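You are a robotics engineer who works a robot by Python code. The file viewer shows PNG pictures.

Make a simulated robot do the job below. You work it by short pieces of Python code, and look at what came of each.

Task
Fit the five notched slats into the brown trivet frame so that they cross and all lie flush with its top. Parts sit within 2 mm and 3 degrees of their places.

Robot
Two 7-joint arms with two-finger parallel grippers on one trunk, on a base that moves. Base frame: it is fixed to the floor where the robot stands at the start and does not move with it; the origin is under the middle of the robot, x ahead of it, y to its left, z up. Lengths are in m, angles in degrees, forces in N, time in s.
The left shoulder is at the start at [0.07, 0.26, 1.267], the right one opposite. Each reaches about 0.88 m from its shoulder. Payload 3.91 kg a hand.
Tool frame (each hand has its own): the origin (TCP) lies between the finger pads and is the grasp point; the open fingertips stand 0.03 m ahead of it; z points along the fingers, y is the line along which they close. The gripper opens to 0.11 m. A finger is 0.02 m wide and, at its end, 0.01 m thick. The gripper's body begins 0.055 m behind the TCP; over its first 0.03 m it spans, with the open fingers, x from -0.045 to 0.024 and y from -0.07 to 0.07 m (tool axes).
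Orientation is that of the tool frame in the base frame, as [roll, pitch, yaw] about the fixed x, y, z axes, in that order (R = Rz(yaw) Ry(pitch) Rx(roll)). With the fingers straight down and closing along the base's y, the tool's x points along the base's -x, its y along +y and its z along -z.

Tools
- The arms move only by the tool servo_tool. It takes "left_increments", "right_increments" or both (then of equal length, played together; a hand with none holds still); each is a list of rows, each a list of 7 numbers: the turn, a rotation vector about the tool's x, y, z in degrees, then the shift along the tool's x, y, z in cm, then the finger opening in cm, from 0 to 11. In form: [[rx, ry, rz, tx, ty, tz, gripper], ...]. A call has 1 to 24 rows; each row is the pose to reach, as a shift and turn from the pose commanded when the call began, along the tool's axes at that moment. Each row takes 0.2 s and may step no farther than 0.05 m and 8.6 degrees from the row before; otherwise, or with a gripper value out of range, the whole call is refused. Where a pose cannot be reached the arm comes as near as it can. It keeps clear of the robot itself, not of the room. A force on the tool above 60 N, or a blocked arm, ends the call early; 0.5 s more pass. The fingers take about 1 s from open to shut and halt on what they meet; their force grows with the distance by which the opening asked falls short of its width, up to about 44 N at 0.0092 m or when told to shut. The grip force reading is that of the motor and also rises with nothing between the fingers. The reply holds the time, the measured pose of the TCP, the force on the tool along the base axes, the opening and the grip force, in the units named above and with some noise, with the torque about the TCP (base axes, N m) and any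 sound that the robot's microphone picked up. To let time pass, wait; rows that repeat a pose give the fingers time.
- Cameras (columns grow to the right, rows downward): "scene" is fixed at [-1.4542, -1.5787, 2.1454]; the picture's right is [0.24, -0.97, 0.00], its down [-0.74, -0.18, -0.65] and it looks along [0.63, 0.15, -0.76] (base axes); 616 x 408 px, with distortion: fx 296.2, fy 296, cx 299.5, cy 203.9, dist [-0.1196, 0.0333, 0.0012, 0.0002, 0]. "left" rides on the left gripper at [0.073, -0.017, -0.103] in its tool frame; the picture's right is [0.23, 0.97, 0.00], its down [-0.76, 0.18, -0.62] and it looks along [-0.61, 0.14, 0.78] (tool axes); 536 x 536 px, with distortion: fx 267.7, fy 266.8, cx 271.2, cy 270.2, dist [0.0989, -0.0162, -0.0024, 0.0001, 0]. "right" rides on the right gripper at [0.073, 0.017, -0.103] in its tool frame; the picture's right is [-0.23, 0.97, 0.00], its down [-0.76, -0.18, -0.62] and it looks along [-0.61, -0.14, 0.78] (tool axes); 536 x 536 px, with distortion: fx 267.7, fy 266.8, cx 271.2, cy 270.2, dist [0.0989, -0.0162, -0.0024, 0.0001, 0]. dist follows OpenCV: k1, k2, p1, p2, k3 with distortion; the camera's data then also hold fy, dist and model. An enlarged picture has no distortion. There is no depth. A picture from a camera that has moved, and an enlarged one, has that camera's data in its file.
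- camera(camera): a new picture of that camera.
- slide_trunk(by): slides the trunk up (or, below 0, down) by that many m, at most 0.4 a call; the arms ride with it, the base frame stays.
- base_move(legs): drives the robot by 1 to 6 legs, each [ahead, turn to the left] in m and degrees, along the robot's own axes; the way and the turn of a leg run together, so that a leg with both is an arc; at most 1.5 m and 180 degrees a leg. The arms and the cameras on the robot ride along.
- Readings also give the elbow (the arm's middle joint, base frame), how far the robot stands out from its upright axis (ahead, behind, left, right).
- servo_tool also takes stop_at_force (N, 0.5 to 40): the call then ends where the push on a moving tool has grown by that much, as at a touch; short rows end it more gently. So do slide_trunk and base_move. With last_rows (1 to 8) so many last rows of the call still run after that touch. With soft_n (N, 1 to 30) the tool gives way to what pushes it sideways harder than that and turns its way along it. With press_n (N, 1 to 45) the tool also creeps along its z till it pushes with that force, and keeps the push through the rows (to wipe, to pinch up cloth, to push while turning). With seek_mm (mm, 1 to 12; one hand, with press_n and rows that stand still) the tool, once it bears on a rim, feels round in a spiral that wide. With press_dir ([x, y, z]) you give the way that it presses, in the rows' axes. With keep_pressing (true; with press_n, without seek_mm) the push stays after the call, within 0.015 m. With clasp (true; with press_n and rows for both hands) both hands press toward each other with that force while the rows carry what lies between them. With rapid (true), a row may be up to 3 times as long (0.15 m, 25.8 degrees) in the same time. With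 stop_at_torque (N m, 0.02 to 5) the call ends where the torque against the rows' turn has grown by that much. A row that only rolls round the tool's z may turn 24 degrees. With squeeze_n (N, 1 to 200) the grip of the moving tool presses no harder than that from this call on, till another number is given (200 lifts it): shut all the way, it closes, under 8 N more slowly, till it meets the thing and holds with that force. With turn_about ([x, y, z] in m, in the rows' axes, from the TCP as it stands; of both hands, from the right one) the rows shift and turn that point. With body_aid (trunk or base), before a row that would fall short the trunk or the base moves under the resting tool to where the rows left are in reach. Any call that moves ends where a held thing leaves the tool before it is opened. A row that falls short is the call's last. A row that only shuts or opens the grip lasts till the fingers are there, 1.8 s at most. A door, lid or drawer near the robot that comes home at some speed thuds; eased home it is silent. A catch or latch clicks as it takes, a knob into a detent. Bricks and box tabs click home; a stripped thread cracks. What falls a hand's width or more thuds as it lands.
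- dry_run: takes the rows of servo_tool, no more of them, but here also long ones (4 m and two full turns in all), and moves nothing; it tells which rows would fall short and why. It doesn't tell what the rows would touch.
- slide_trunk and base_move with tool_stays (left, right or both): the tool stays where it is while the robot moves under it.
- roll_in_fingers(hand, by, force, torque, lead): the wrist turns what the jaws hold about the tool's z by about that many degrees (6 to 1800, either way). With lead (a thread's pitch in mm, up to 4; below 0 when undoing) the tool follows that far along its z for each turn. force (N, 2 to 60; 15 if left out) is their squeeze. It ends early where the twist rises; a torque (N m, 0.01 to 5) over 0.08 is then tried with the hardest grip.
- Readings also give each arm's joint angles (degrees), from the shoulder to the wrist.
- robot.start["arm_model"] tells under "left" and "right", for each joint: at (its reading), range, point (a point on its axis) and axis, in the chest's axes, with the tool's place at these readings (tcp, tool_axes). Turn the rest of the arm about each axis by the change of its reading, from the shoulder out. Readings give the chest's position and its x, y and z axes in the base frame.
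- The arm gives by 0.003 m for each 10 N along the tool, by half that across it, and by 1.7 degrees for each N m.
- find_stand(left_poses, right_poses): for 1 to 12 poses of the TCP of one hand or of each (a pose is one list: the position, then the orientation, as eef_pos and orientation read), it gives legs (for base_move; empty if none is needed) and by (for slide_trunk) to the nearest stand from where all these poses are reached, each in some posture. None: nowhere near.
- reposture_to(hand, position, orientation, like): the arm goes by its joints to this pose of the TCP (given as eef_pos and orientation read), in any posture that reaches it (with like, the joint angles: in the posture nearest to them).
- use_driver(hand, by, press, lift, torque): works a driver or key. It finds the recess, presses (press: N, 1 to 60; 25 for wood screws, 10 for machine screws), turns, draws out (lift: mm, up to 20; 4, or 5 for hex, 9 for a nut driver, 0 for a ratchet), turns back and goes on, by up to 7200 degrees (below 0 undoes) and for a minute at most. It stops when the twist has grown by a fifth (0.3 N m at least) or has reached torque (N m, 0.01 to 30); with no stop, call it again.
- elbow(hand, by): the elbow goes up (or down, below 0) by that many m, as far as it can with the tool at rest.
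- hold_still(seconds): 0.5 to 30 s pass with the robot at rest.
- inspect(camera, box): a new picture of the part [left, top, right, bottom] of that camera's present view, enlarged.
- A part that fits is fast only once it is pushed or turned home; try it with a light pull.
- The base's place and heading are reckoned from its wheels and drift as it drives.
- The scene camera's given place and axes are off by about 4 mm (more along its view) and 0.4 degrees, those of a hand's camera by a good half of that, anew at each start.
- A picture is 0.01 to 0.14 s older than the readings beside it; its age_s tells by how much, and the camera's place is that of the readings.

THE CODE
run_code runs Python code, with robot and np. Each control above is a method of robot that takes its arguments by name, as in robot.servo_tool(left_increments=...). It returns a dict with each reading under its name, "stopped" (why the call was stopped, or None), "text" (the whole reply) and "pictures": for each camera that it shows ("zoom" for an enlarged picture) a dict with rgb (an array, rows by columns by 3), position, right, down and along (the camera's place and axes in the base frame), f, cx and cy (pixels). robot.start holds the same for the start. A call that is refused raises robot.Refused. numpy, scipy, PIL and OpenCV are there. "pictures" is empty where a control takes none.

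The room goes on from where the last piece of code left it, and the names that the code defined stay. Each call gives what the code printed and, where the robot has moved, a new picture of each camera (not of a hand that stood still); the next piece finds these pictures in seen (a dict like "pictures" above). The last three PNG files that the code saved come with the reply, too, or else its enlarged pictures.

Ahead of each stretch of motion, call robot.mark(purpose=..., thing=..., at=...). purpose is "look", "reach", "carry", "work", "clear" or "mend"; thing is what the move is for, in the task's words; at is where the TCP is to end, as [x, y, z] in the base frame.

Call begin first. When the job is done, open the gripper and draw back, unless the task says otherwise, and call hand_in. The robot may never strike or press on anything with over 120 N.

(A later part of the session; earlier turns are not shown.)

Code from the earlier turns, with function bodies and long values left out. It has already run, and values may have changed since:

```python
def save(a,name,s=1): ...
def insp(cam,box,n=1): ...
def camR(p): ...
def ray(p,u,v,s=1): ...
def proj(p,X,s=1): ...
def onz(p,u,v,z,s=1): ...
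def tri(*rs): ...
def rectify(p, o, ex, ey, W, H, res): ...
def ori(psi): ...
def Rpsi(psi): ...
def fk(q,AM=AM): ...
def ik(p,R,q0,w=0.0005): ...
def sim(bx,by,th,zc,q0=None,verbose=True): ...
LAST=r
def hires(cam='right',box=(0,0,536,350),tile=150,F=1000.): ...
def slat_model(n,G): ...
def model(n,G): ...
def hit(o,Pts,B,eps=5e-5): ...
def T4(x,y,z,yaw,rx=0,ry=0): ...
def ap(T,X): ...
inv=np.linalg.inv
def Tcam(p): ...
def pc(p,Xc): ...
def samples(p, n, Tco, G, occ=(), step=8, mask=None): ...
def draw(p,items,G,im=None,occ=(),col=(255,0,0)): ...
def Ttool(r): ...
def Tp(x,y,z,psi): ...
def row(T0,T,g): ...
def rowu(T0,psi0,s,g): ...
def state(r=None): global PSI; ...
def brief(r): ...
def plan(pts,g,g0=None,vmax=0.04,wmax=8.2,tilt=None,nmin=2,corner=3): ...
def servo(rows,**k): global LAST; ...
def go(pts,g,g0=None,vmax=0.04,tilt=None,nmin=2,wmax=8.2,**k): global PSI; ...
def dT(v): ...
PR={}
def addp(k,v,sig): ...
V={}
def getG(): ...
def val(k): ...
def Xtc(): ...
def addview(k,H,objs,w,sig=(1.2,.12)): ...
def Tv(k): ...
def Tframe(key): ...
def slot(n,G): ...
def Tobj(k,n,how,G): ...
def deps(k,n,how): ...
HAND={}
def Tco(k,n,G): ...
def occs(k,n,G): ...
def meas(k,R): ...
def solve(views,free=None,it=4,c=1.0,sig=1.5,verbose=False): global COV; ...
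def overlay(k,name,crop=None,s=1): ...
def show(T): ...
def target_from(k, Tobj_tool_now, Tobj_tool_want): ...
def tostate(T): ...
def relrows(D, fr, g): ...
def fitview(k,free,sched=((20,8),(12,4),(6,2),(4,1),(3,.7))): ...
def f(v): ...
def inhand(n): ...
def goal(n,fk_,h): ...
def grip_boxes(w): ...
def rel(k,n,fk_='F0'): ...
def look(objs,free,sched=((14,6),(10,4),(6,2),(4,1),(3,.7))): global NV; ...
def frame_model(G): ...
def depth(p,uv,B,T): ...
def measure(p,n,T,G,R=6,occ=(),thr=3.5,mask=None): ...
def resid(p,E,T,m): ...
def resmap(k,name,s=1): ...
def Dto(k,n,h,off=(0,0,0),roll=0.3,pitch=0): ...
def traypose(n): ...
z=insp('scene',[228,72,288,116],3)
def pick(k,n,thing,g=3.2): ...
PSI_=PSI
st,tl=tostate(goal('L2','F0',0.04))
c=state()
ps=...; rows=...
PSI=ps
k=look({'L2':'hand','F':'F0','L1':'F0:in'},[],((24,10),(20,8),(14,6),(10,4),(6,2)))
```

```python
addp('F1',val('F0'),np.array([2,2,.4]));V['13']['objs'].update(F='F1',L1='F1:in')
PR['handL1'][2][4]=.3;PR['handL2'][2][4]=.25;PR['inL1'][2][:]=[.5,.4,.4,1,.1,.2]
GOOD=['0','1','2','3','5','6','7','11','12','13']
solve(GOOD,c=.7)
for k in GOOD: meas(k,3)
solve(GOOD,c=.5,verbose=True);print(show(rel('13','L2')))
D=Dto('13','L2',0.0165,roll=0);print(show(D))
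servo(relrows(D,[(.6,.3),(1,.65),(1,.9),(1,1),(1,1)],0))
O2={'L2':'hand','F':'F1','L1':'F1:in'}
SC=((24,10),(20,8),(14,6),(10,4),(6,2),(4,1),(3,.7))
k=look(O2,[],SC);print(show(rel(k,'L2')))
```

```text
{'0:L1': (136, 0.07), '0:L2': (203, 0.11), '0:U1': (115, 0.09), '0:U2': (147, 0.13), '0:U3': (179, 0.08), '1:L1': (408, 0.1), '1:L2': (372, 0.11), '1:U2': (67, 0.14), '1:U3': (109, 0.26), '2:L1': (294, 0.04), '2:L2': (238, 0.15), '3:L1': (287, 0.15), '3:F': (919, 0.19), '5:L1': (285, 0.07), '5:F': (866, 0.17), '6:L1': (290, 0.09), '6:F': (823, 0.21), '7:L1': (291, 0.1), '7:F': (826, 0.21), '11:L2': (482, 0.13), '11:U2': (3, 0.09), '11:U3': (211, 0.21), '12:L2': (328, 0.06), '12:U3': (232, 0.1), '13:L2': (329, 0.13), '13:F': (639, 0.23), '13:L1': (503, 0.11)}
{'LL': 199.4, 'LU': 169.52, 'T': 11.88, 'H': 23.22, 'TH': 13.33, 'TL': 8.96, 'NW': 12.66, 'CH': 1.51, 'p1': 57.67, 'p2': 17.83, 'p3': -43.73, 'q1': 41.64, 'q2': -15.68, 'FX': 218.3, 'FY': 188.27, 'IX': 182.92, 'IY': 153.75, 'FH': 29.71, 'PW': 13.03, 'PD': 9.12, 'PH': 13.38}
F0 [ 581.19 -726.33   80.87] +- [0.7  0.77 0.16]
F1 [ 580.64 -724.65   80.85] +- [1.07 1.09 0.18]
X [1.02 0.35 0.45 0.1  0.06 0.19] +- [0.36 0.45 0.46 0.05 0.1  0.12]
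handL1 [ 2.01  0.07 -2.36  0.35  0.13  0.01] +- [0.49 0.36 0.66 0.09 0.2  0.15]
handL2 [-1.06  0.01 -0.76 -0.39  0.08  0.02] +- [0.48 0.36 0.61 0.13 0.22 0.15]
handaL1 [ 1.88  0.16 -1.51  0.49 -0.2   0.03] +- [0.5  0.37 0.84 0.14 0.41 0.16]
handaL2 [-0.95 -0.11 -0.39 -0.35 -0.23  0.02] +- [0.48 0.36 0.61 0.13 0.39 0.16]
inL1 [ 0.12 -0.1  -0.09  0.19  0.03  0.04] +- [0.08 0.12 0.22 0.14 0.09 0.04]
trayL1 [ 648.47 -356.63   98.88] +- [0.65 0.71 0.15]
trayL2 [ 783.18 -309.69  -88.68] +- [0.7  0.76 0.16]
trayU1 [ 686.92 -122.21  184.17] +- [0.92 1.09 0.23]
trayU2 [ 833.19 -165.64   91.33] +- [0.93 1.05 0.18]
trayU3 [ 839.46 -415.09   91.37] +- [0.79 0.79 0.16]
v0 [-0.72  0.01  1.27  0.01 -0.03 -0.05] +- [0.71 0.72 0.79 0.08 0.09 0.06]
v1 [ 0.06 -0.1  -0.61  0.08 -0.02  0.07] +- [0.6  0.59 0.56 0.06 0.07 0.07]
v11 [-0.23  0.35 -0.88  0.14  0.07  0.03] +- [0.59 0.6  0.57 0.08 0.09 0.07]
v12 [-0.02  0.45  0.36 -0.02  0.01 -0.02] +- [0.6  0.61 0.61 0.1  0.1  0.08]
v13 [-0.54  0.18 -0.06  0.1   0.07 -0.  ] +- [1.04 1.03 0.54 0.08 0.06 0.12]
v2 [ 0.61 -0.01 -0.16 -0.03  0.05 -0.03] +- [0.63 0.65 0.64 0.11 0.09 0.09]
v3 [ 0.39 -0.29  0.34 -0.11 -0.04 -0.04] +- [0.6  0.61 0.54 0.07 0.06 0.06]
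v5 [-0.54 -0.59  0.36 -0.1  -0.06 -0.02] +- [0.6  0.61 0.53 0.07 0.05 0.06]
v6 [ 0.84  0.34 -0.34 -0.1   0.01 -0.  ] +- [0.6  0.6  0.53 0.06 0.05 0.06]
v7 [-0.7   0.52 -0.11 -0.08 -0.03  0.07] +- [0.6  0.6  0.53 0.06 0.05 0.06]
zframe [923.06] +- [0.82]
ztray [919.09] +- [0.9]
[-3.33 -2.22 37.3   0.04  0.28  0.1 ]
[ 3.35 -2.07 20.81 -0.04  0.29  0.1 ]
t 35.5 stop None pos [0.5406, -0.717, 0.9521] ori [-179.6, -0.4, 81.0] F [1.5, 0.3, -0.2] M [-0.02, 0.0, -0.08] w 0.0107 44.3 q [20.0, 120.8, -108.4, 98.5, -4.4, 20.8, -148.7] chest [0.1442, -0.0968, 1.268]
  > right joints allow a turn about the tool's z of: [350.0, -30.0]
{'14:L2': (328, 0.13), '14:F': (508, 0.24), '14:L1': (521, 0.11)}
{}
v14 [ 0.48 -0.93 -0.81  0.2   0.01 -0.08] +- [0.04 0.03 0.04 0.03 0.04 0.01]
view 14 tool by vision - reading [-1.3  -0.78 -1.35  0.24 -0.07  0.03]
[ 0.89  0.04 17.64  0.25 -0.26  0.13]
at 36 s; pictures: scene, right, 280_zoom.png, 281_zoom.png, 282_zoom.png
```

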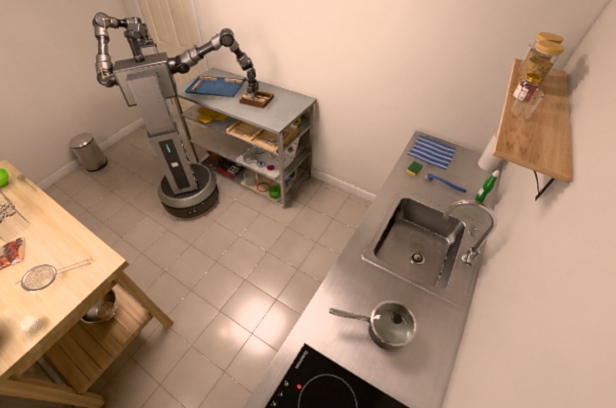

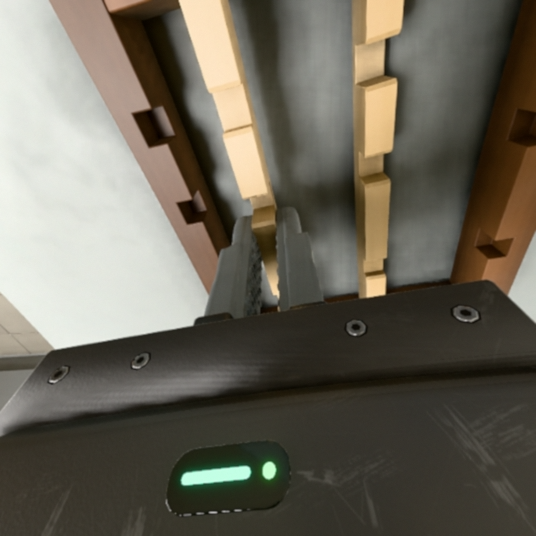

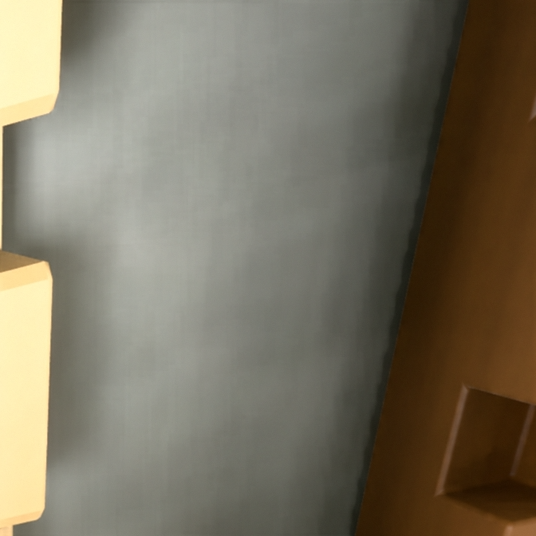

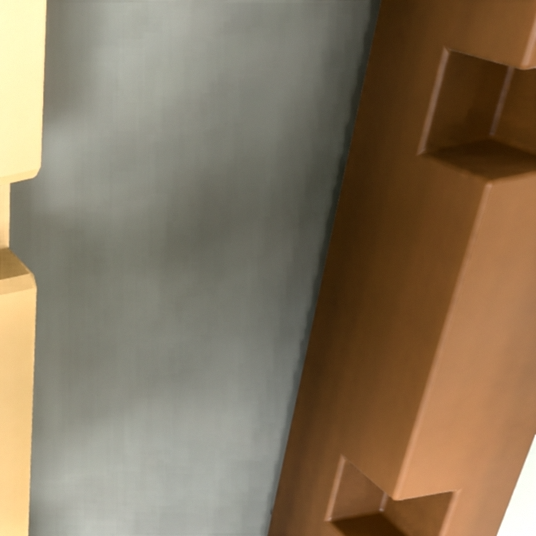

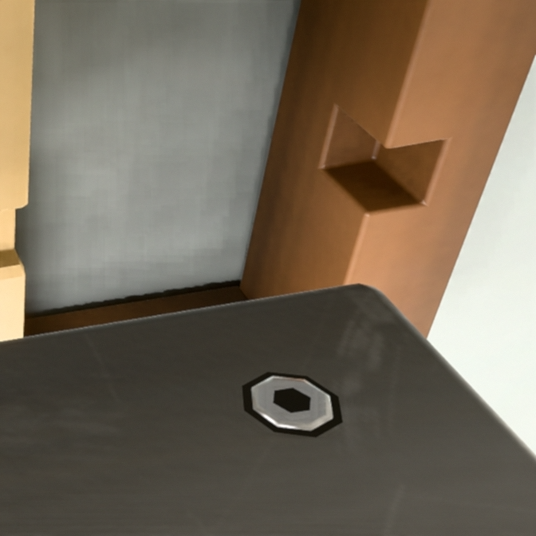

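```python
def sview(name='c.png'):
    z=insp('scene',[228,72,288,116],3);save(z['rgb'],name,1.6);return z
servo([[0,-0.1,0.12,-0.08,0,z,0] for z in (0.1,0.3,0.55,0.85,1.15,1.45,1.7,1.85)],stop_at_force=8)
PR['handL2'][2][4]=2
k=look(O2,['handL2'],SC);print(show(rel(k,'L2')));z=sview()
```

```text
t 37.7 stop stopped in row 8 (right hand): the force on the tool changed by as much as was asked; the commanded pose now lies on the row's line, as far along as the tool got pos [0.5391, -0.7185, 0.9421] ori [-179.7, -0.9, 81.2] F [-0.4, -0.3, 1.2] M [0.14, -0.04, 0.0] w 0.0107 43.6 q [20.9, 119.2, -110.1, 97.4, -3.1, 20.7, -148.8] chest [0.144, -0.0968, 1.2679]
  > right joints allow a turn about the tool's z of: [350.0, -30.0]
  > stopped in row 8 (right hand): the force on the tool changed by as much as was asked; the commanded pose now lies on the row's line, as far along as the tool got
{'15:L2': (328, 0.1), '15:F': (452, 0.32), '15:L1': (525, 0.14)}
{}
v15 [-0.77  0.86  0.27  0.23  0.06  0.04] +- [0.03 0.03 0.04 0.03 0.04 0.02]
handL2 [-1.46 -0.12 -0.09 -0.25 -2.71  0.17] +- [0.06 0.06 0.22 0.13 0.37 0.07]
view 15 tool by vision - reading [-1.12 -0.24 -0.36  0.19 -0.02  0.07]
[-0.93  0.58  7.31  0.24 -3.59  0.43]
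at 38 s; pictures: scene, right, c.png
```

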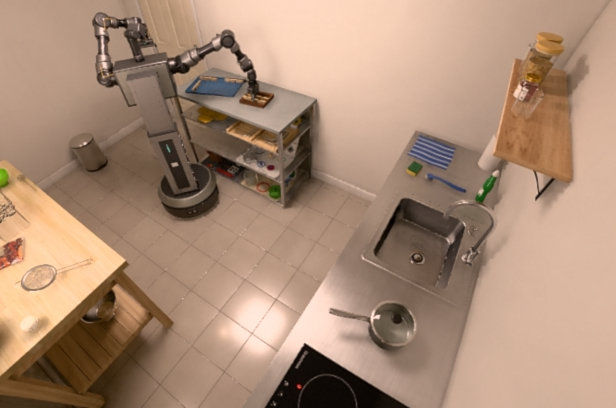

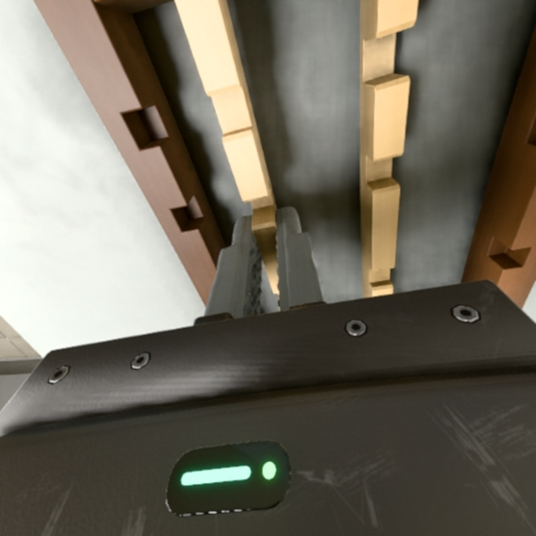

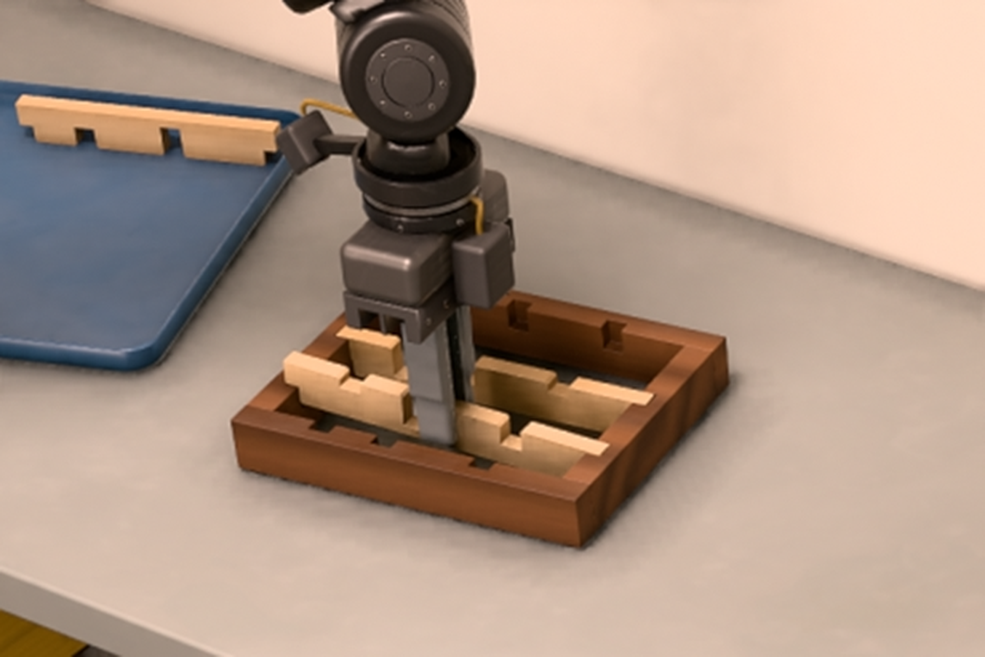

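```python
robot.mark(purpose='work',thing='second long slat',at=list(state()[:3]-[0,0,0.0073]))
servo([[0,0,0.25,0.02,0.04,0.0,0],[0,0,0.42,0.04,0.07,0.03,0],[0,0,0.42,0.04,0.07,0.08,0],[0,0,0.42,0.04,0.07,0.2,0],[0,0,0.42,0.04,0.07,0.35,0]],stop_at_force=6)
k=look(O2,['handL2'],SC);print(show(rel(k,'L2')));z=sview()
```

```text
t 39.0 stop None pos [0.541, -0.7181, 0.9396] ori [180.0, 0.2, 80.6] F [0.2, 0.6, 3.3] M [-0.32, 0.03, 0.03] w 0.0107 44.4 q [20.7, 118.9, -109.7, 97.8, -3.6, 18.9, -148.1] chest [0.1424, -0.0971, 1.2675]
  > right joints allow a turn about the tool's z of: [350.0, -30.0]
{'16:L2': (327, 0.09), '16:F': (463, 0.38), '16:L1': (523, 0.15)}
{}
v16 [ 0.93 -0.66  0.46  0.18  0.07 -0.05] +- [0.03 0.03 0.04 0.03 0.04 0.01]
handL2 [-1.46 -0.12 -0.08 -0.25 -2.76  0.16] +- [0.06 0.06 0.23 0.13 0.36 0.07]
view 16 tool by vision - reading [-1.48 -1.3  -0.62  0.21 -0.11 -0.01]
[-0.82 -0.22  5.08 -0.04 -2.46 -0.08]
at 39 s; pictures: scene, c.png
```

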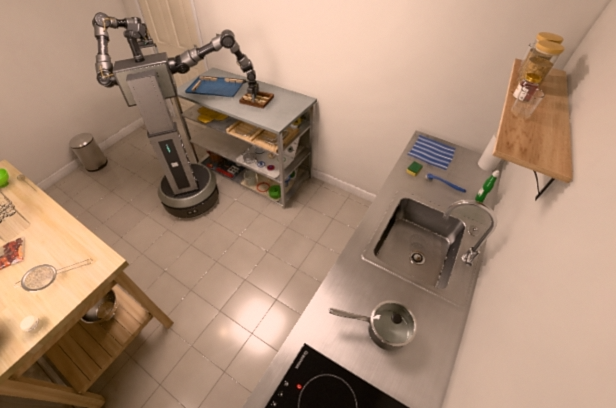

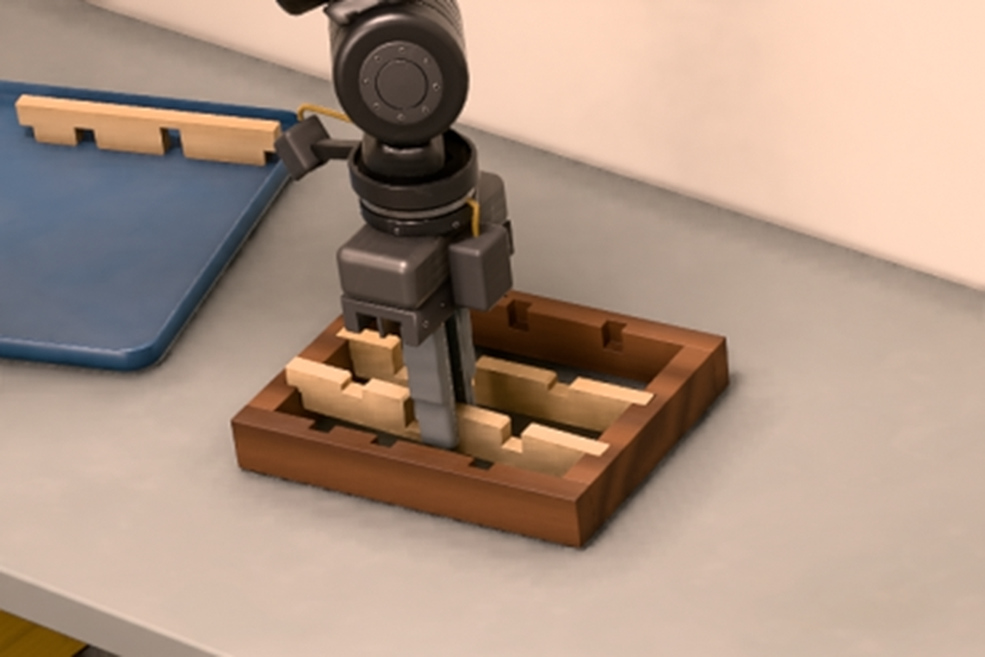

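```python
servo([[0,0,0,0,0,0,0]]*5,press_n=15)
k=look(O2,['handL2'],SC);print(show(rel(k,'L2')));z=sview()
```

```text
t 40.2 stop None pos [0.5409, -0.7171, 0.9336] ori [179.8, 0.4, 80.7] F [1.1, -0.2, 11.1] M [-0.33, 0.06, 0.02] w 0.0107 44.5 q [20.9, 118.1, -110.2, 97.4, -3.2, 18.2, -148.0] chest [0.143, -0.096, 1.2669]
  > right_mean force: [0.65, 1.09, 6.27]
  > right joints allow a turn about the tool's z of: [350.0, -30.0]
{'17:L2': (332, 0.1), '17:F': (429, 0.42), '17:L1': (520, 0.19)}
{}
v17 [ 0.49  0.33 -0.76  0.16 -0.03  0.03] +- [0.03 0.03 0.04 0.03 0.04 0.02]
handL2 [-1.12 -0.05 -0.35 -0.34 -0.4   0.11] +- [0.04 0.06 0.22 0.12 0.39 0.08]
view 17 tool by vision - reading [-2.53 -1.16 -1.45  0.22 -0.22  0.09]
[-0.63 -0.07 -0.36 -0.32  0.22 -0.13]
at 40 s; pictures: scene, right, c.png
```

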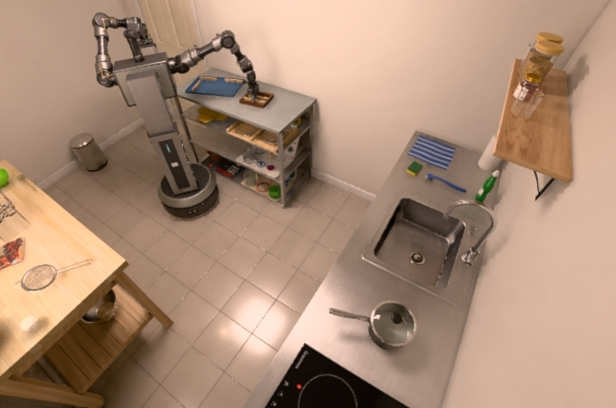

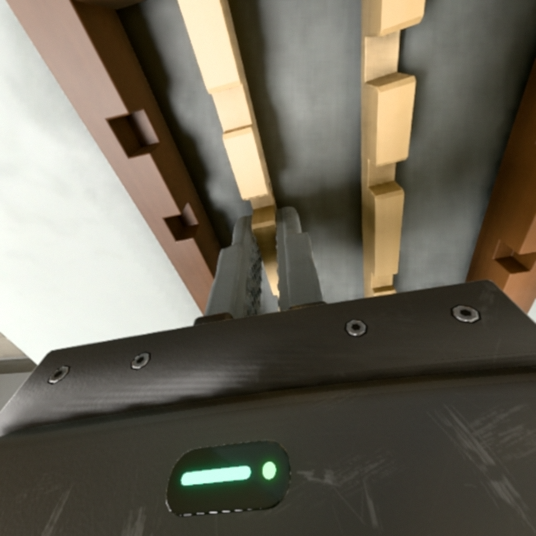

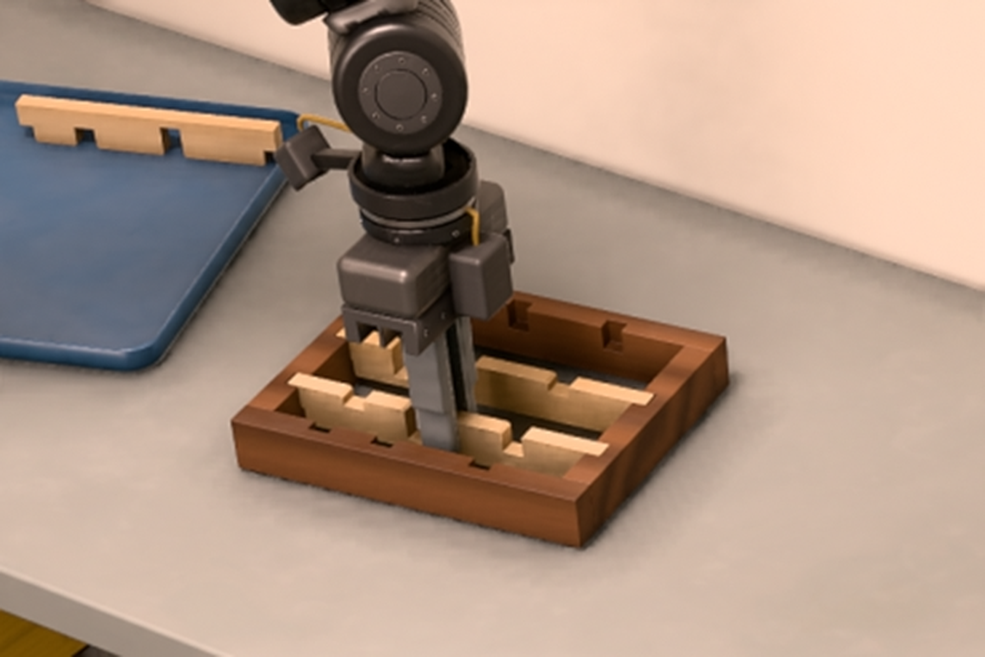

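```python
for n in ('U1','U2','U3'): HAND['hand'+n]=T4(0.007,0,0.0125,180,180)
def release(thing,up,g=2.6):
    c=state();robot.mark(purpose='clear',thing=thing,at=[c[0],c[1],0.975])
    servo([[0,0,0,0,0,-up,0],[0,0,0,0,0,-up,g]])
def plan_to(n,psi,g0=2.6):
    global PSI
    P_=PSI;PSI=psi;st,_=tostate(traypose(n)@inv(HAND['hand'+n]));PSI=P_;c=state()
    rows,ps=plan([(c[0],c[1],0.975,c[3]),(c[0],c[1],1.0,c[3]),(st[0]-0.01,st[1]-0.04,1.005,st[3]),(st[0],st[1],0.978,st[3])],3.2,g0=g0,vmax=0.045)
    t=robot.dry_run(right_increments=rows)['text'];print(len(rows),t)
    return rows,ps,st,t
release('second long slat',0.45)
rows,ps,st,t=plan_to('U1',364)
if t.startswith('every'):
    robot.mark(purpose='reach',thing='first short slat',at=list(st[:3]));servo(rows);PSI=ps
    k=look({'U1':'tray'},[],SC);overlay(k,'a.png',s=.6)
    print(show(Xtc()@Tco(k,'U1',getG())@inv(HAND['handU1'])))
z=sview()
```

```text
t 40.9 stop None pos [0.5402, -0.7186, 0.9335] ori [-179.6, -0.2, 80.2] F [-0.3, 0.0, -1.1] M [0.0, 0.0, -0.01] w 0.0255 0.0 q [21.0, 118.0, -110.4, 97.0, -3.2, 19.3, -147.6] chest [0.1439, -0.0987, 1.2677]
  > right joints allow a turn about the tool's z of: [350.0, -30.0]
16 every row is in reach
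t 44.6 stop None pos [0.678, -0.1237, 0.9788] ori [179.8, -0.2, 4.1] F [0.0, 0.4, -0.3] M [0.01, 0.01, -0.01] w 0.0319 0.1 q [-59.2, 145.3, 32.1, 123.6, -44.9, 1.8, 15.6] chest [0.1436, -0.0987, 1.2677]
  > right joints allow a turn about the tool's z of: [150.0, -180.0]
{'18:U1': (331, 0.28)}
{}
v18 [-0.83  2.27 -0.91  0.01 -0.08 -0.03] +- [0.49 0.16 0.47 0.1  0.11 0.03]
view 18 tool by vision - reading [-0.11  1.93  0.57  0.18 -0.15 -0.04]
[ 2.07 -2.78 46.65  0.02 -0.05 -0.04]
at 45 s; pictures: scene, right, a.png, c.png
```

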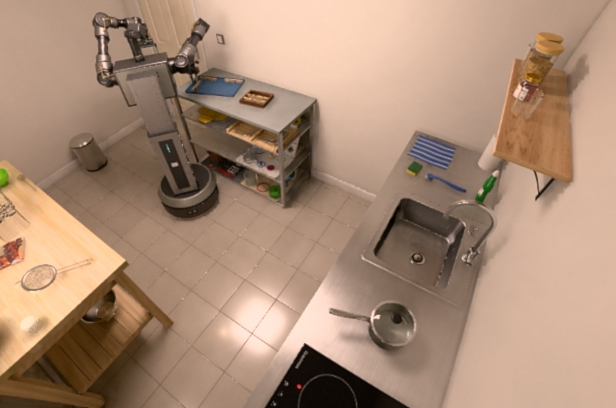

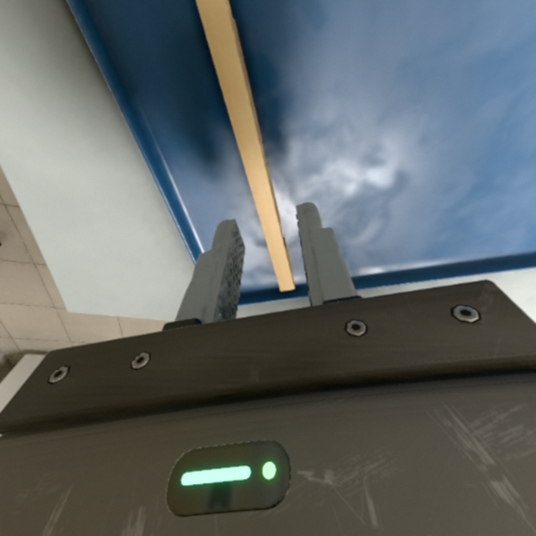

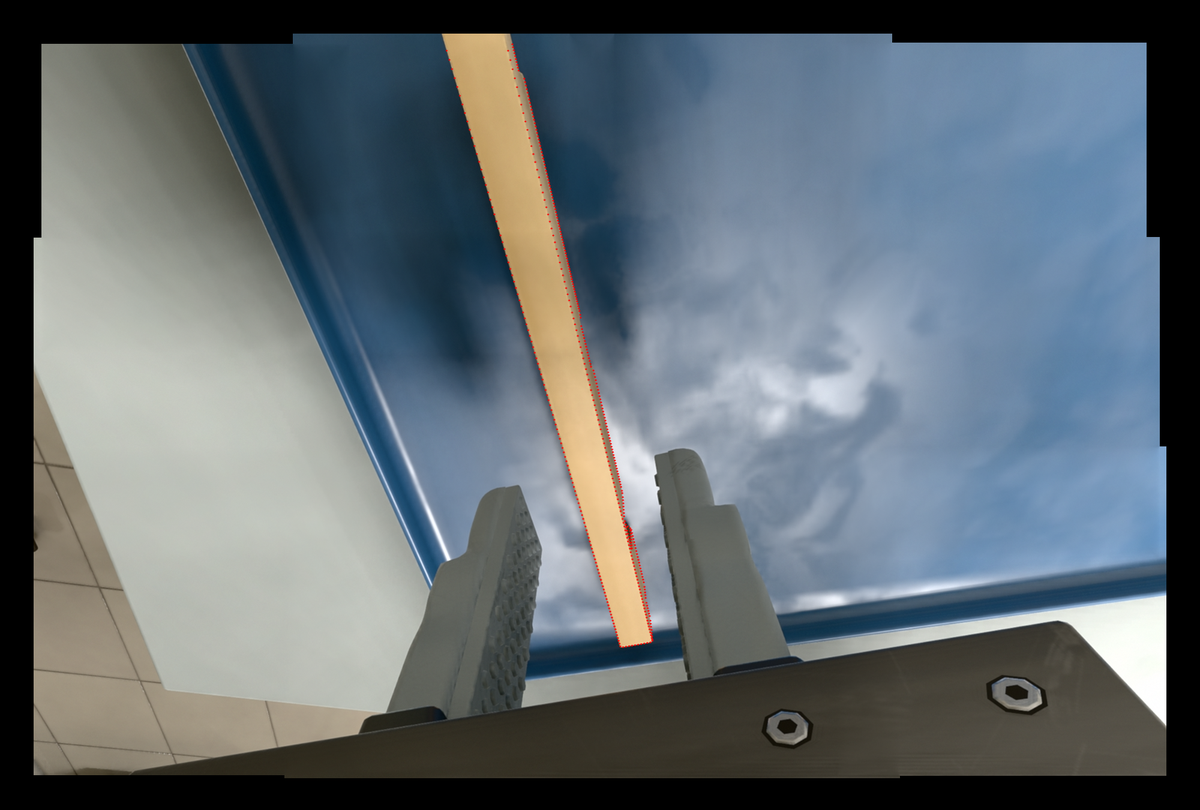

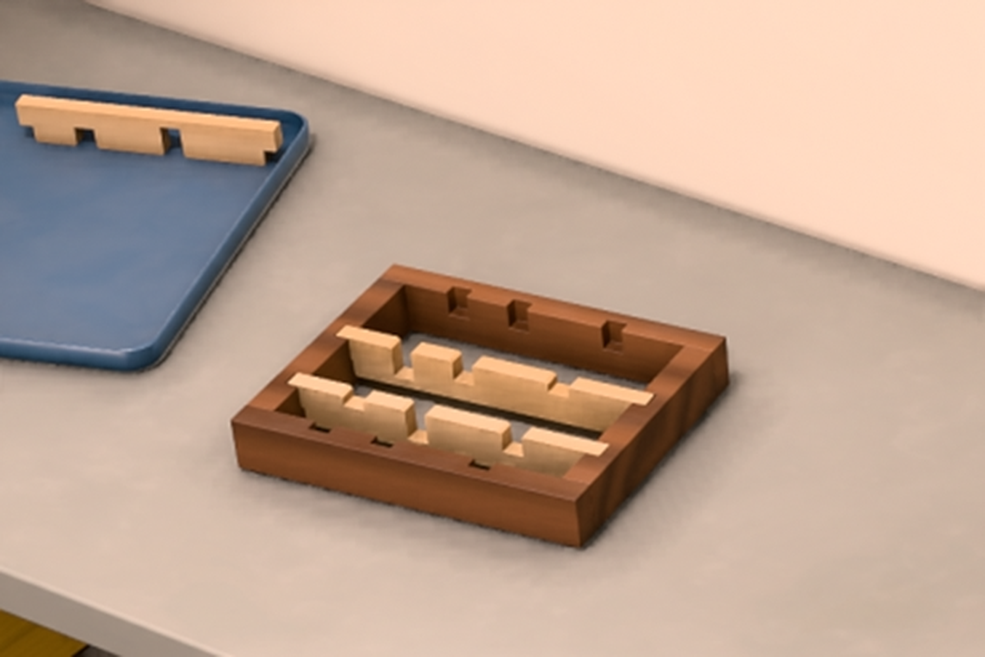

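```python
D=Xtc()@Tco(k,'U1',getG())@inv(HAND['handU1'])
t=robot.dry_run(right_increments=relrows(D,[(.7,.35),(1,.8),(1,1)],3.2))['text'];print(t)
if t.startswith('every'):
    pick(k,'U1','first short slat')
    HAND['handaU1']=HAND['handU1'];addp('handaU1',np.zeros(6),np.array([3,.5,3,.5,.3,.2]))
    k=look({'U1':'handa','U2':'tray'},['handaU1'],SC);print(show(Tv(k)@HAND['handU1']@dT(val('handaU1'))),val('trayU1'))
    overlay(k,'a.png',(600,40,1250,1050))
```

```text
every row is in reach
t 46.3 stop None pos [0.6806, -0.118, 0.9324] ori [179.8, -0.2, 4.2] F [0.9, -0.6, 1.1] M [0.01, -0.02, -0.02] w 0.0107 43.9 q [-66.3, 146.6, 31.4, 120.1, -41.9, -2.6, 14.0] chest [0.1438, -0.0973, 1.2661]
  > right joints allow a turn about the tool's z of: [150.0, -180.0]
{'19:U1': (186, 0.07)}
{}
v19 [-0. -0. -0. -0.  0. -0.] +- [1.2  1.2  1.2  0.12 0.12 0.12]
handaU1 [-0.45  0.06 -1.11  0.6  -0.02  0.01] +- [0.2  0.12 0.58 0.18 0.27 0.06]
view 19 tool by vision - reading [-0.97  3.36 -1.94  0.21 -0.08  0.03]
[ 687.33 -120.93  920.76    0.58    0.1  -175.82] [ 686.924  -122.2115  184.1727]
at 46 s; pictures: scene, right, a.png
```

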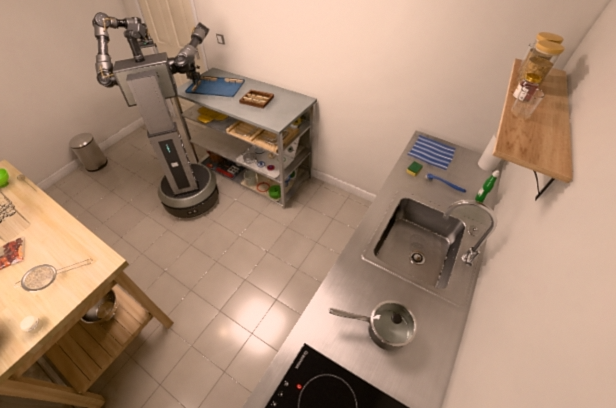

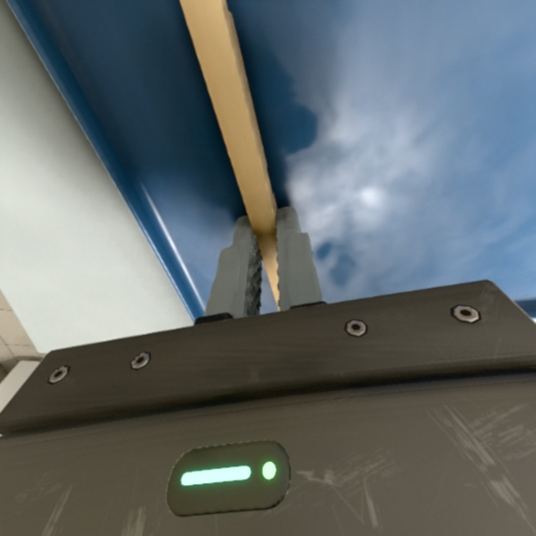

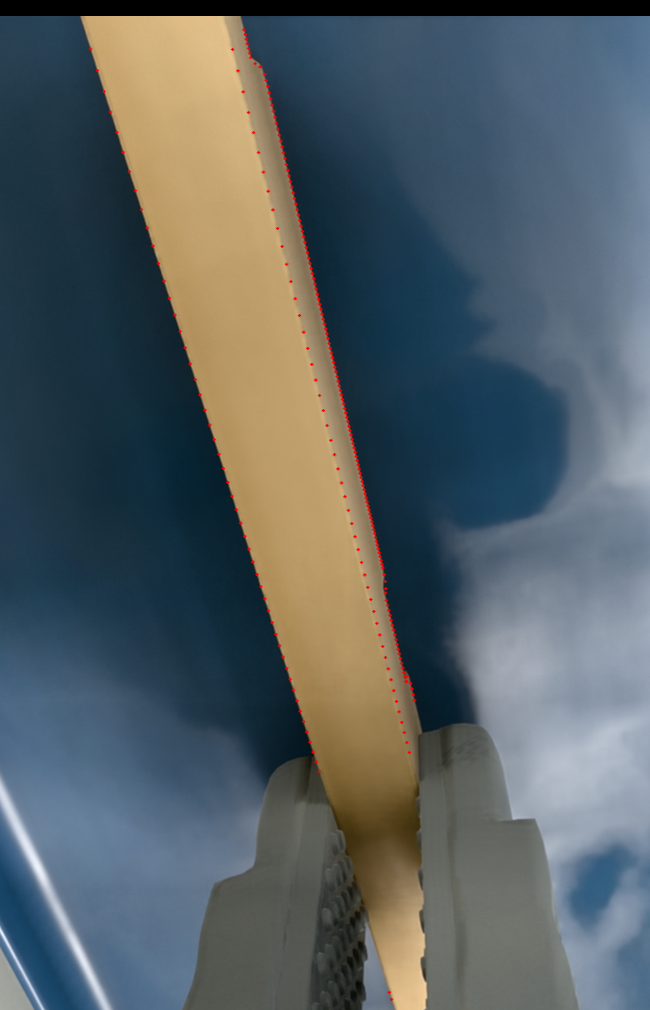

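```python
def carry(n,psi,thing,fk_,h=0.036,bias=(0,0,0)):
    global PSI
    addp('hand'+n,[0,0.05,0,0.38,val('handa'+n)[4],0.02],np.array([3,.1,3,.1,.25,.05]));PR['hand'+n][0][:]=val('handa'+n)
    P_=PSI;PSI=psi;st,tl=tostate(goal(n,fk_,h));PSI=P_;c=state();st[:3]+=bias
    rows,ps=plan([(c[0],c[1],0.975,c[3]),(c[0],c[1],1.0,c[3]),(st[0]+0.012,st[1]+0.05,1.005,st[3]),st],0,vmax=0.042)
    t=robot.dry_run(right_increments=rows)['text'];print(len(rows),t,st);assert t.startswith('every')
    robot.mark(purpose='carry',thing=thing,at=list(goal(n,fk_,0)[:3,3]));servo(rows);PSI=ps
carry('U1',351,'first short slat','F1')
addp('inL2',np.zeros(6),np.array([.5,.4,.4,1,.1,.2]));PR['inL2'][0][0]=-.5
addp('F2',val('F1'),np.array([2,2,.4]))
O3={'U1':'hand','F':'F2','L1':'F2:in','L2':'F2:in'}
k=look(O3,[],SC)
fitview(k,['v'+k,'handU1','inL1','inL2'],((6,2),(4,1),(3,.7)))
print(show(rel(k,'U1')));overlay(k,'a.png',s=.8)
```

```text
16 every row is in reach [  0.5824  -0.6666   0.9727 350.8374]
t 50.3 stop None pos [0.5826, -0.6681, 0.9697] ori [-179.5, 0.0, -8.9] F [-0.1, -0.1, 0.3] M [-0.01, -0.02, 0.01] w 0.0107 43.8 q [30.2, 123.7, -95.5, 104.4, -26.5, 16.3, -59.2] chest [0.1439, -0.0973, 1.2666]
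  > right joints allow a turn about the tool's z of: [240.0, -120.0]
{'20:U1': (179, 0.25), '20:F': (484, 0.32), '20:L1': (509, 0.18), '20:L2': (349, 0.22)}
{}
v20 [-1.53 -0.98 -0.26  0.22 -0.03  0.07] +- [0.05 0.06 0.06 0.04 0.04 0.02]
view 20 tool by vision - reading [-0.37  1.04 -1.02  0.16 -0.04  0.11]
{'20:U1': (185, 0.12), '20:F': (464, 0.23), '20:L1': (512, 0.12), '20:L2': (349, 0.15)}
{}
v20 [-1.57 -1.12 -0.15  0.1   0.11  0.05] +- [0.11 0.13 0.12 0.07 0.08 0.03]
handU1 [-0.69  0.1  -1.13  0.43 -0.03  0.  ] +- [0.15 0.06 0.34 0.08 0.2  0.04]
inL1 [ 0.19 -0.23  0.15 -0.01  0.02  0.03] +- [0.09 0.08 0.14 0.12 0.08 0.04]
inL2 [-0.41 -0.23  0.05 -0.37  0.01 -0.15] +- [0.11 0.18 0.22 0.21 0.09 0.08]
[-0.24  2.38 33.93 -0.11  0.06  0.16]
at 50 s; pictures: scene, right, a.png
```

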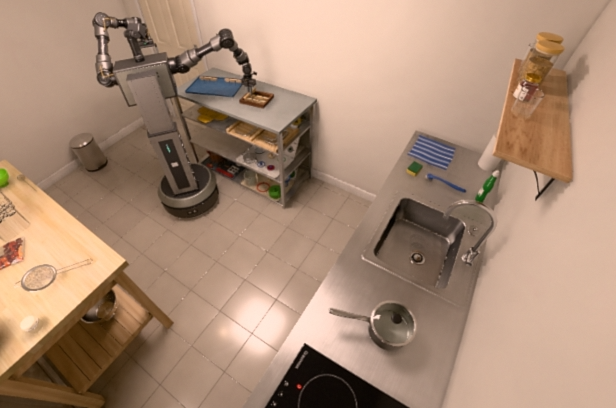

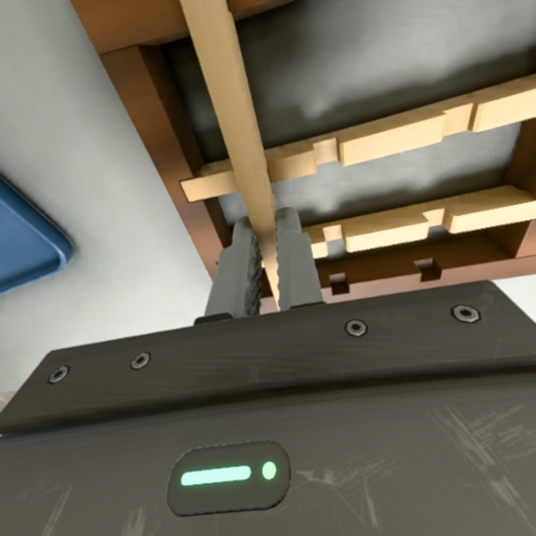

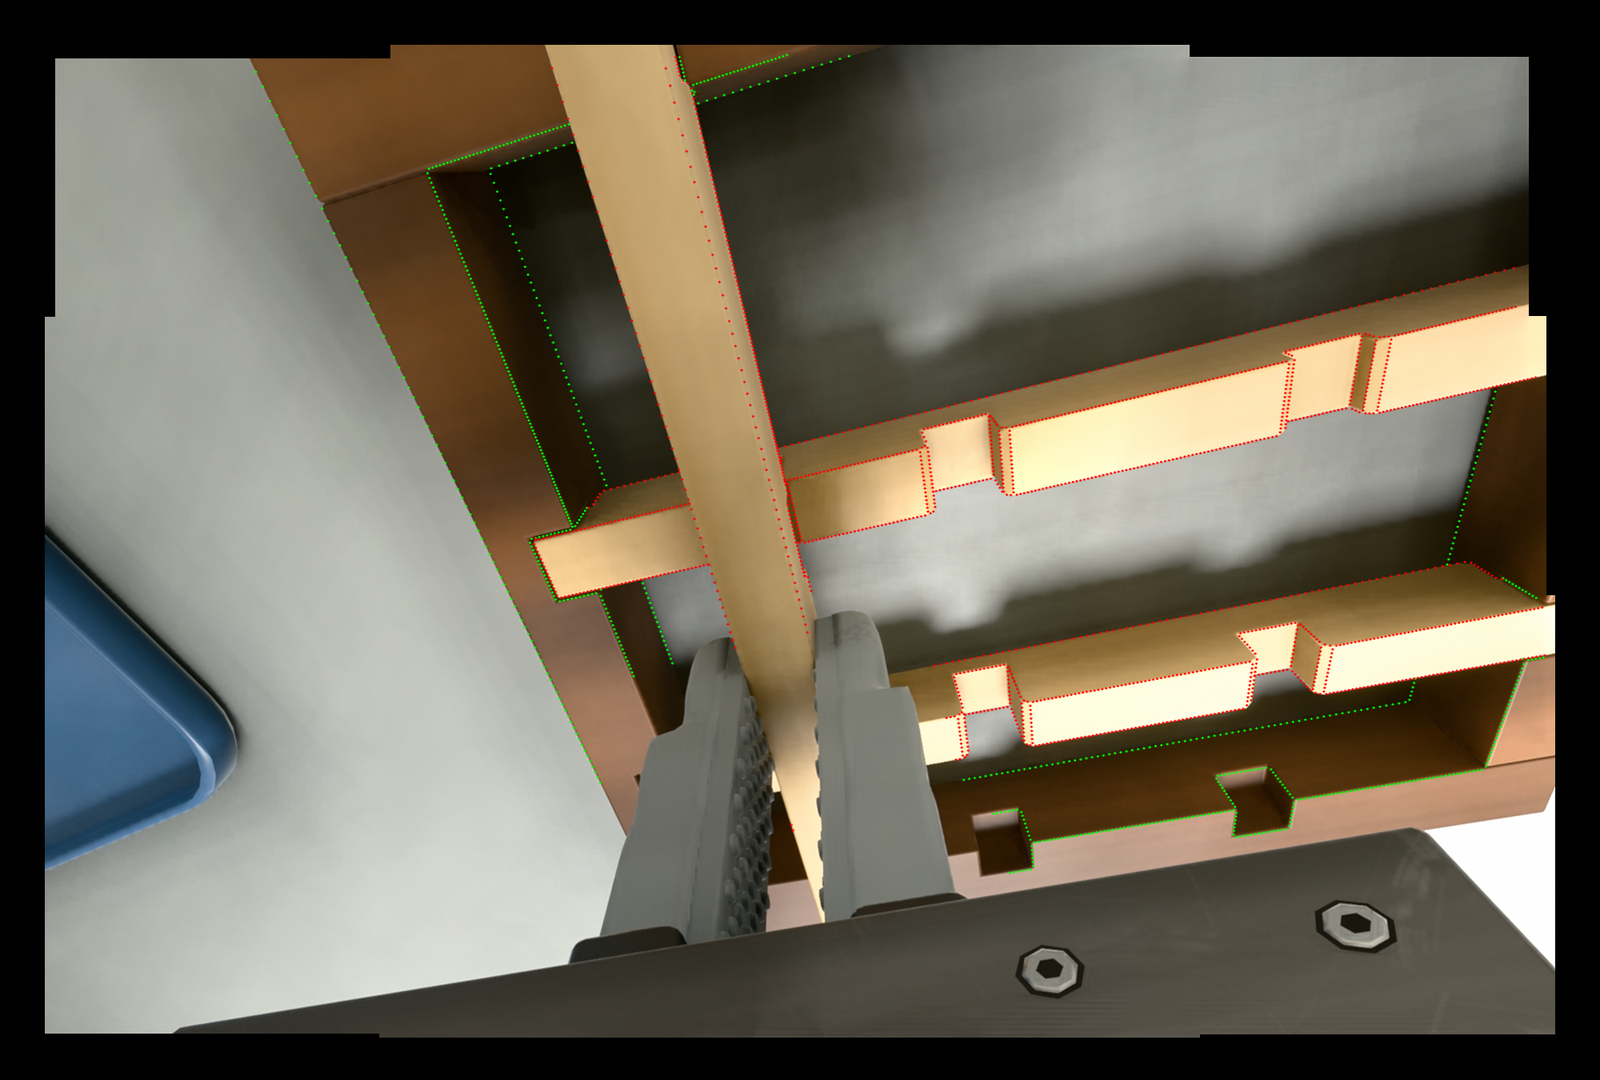

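```python
D=Dto(k,'U1',0.0158,off=(-.15,0,0),roll=0);print(show(D))
servo(relrows(D,[(.7,.2),(1,.45),(1,.7),(1,.9),(1,1)],0),stop_at_force=4)
k=look(O3,[],SC);print(show(rel(k,'U1')));z=sview()
```

```text
[-0.1  -2.25 18.14 -0.11 -0.06  0.16]
t 51.7 stop None pos [0.5842, -0.6646, 0.952] ori [-179.5, 0.0, -8.9] F [0.5, -0.6, -0.7] M [0.03, 0.0, 0.0] w 0.0107 44.4 q [31.0, 121.5, -97.4, 103.8, -25.2, 14.6, -58.8] chest [0.1438, -0.0975, 1.2666]
  > right joints allow a turn about the tool's z of: [240.0, -120.0]
{'21:U1': (188, 0.11), '21:F': (303, 0.2), '21:L1': (536, 0.17), '21:L2': (351, 0.15)}
{}
v21 [-0.7  -0.65 -0.12  0.09  0.21  0.08] +- [0.03 0.04 0.04 0.04 0.03 0.02]
view 21 tool by vision - reading [-1.69  2.47 -0.51  0.    0.1   0.1 ]
[ 0.01  0.26 15.81 -0.08  0.07  0.15]
at 52 s; pictures: scene, right, c.png
```

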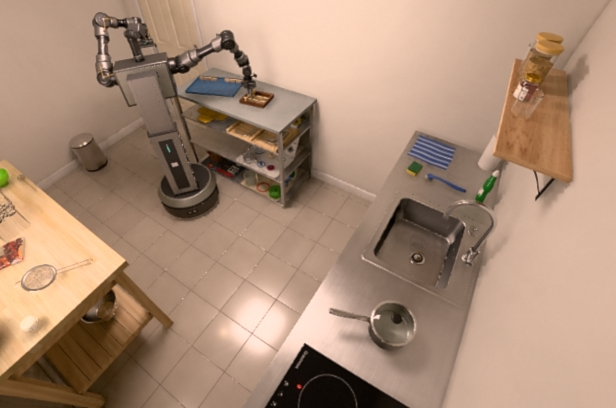

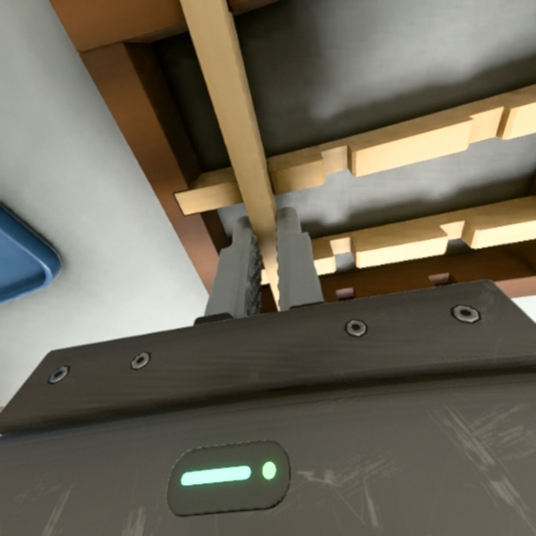

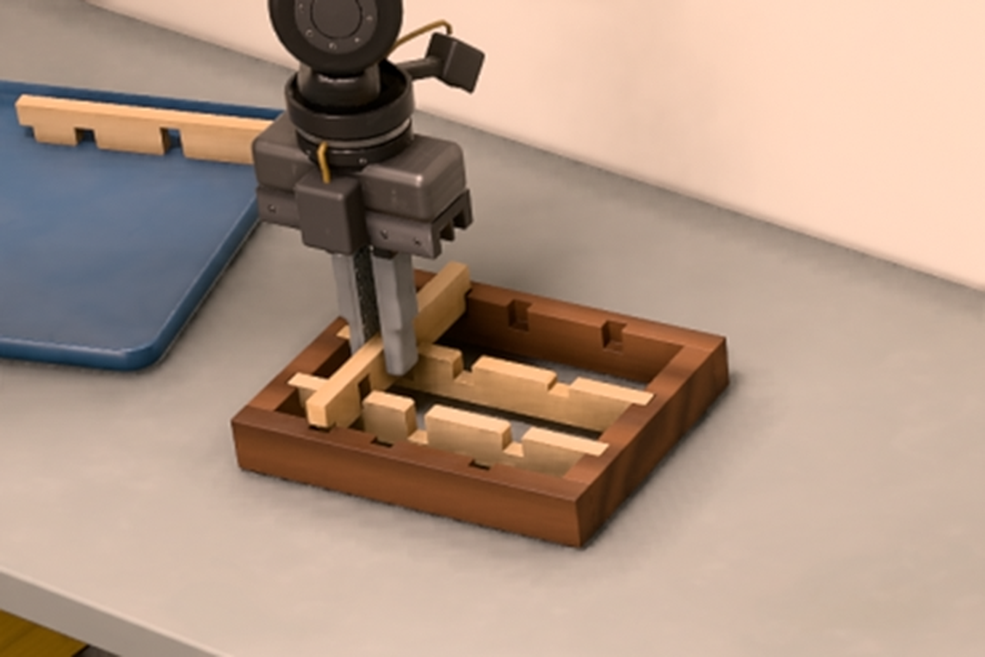

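```python
servo([[0,0,0.12,0,-0.025,z,0] for z in (0.1,0.25,0.45,0.7,1.0,1.3,1.55,1.7)],stop_at_force=3)
PR['handU1'][2][4]=2
k=look(O3,['handU1'],SC);print(show(rel(k,'U1')));z=sview()
```

```text
t 54.0 stop stopped in row 8 (right hand): the force on the tool changed by as much as was asked; the commanded pose now lies on the row's line, as far along as the tool got pos [0.5847, -0.6649, 0.9371] ori [-179.9, 0.2, -9.0] F [-1.0, 1.0, 1.0] M [-0.01, -0.05, 0.04] w 0.0107 43.5 q [31.2, 119.3, -98.7, 102.7, -24.5, 13.5, -58.5] chest [0.1436, -0.0973, 1.2666]
  > right joints allow a turn about the tool's z of: [240.0, -120.0]
  > stopped in row 8 (right hand): the force on the tool changed by as much as was asked; the commanded pose now lies on the row's line, as far along as the tool got
{'22:U1': (170, 0.06), '22:F': (355, 0.57), '22:L1': (528, 0.24), '22:L2': (322, 0.45)}
{}
v22 [-1.83  0.5  -0.13  0.31  0.15 -0.1 ] +- [0.03 0.04 0.05 0.04 0.03 0.02]
handU1 [-1.54  0.07 -1.29  0.4  -0.12  0.01] +- [0.7  0.06 0.39 0.08 0.35 0.04]
view 22 tool by vision - reading [-1.71  2.18 -0.72  0.3   0.07  0.05]
[-1.31  0.18  0.95  0.01 -0.24  0.12]
at 54 s; pictures: scene, right, c.png
```

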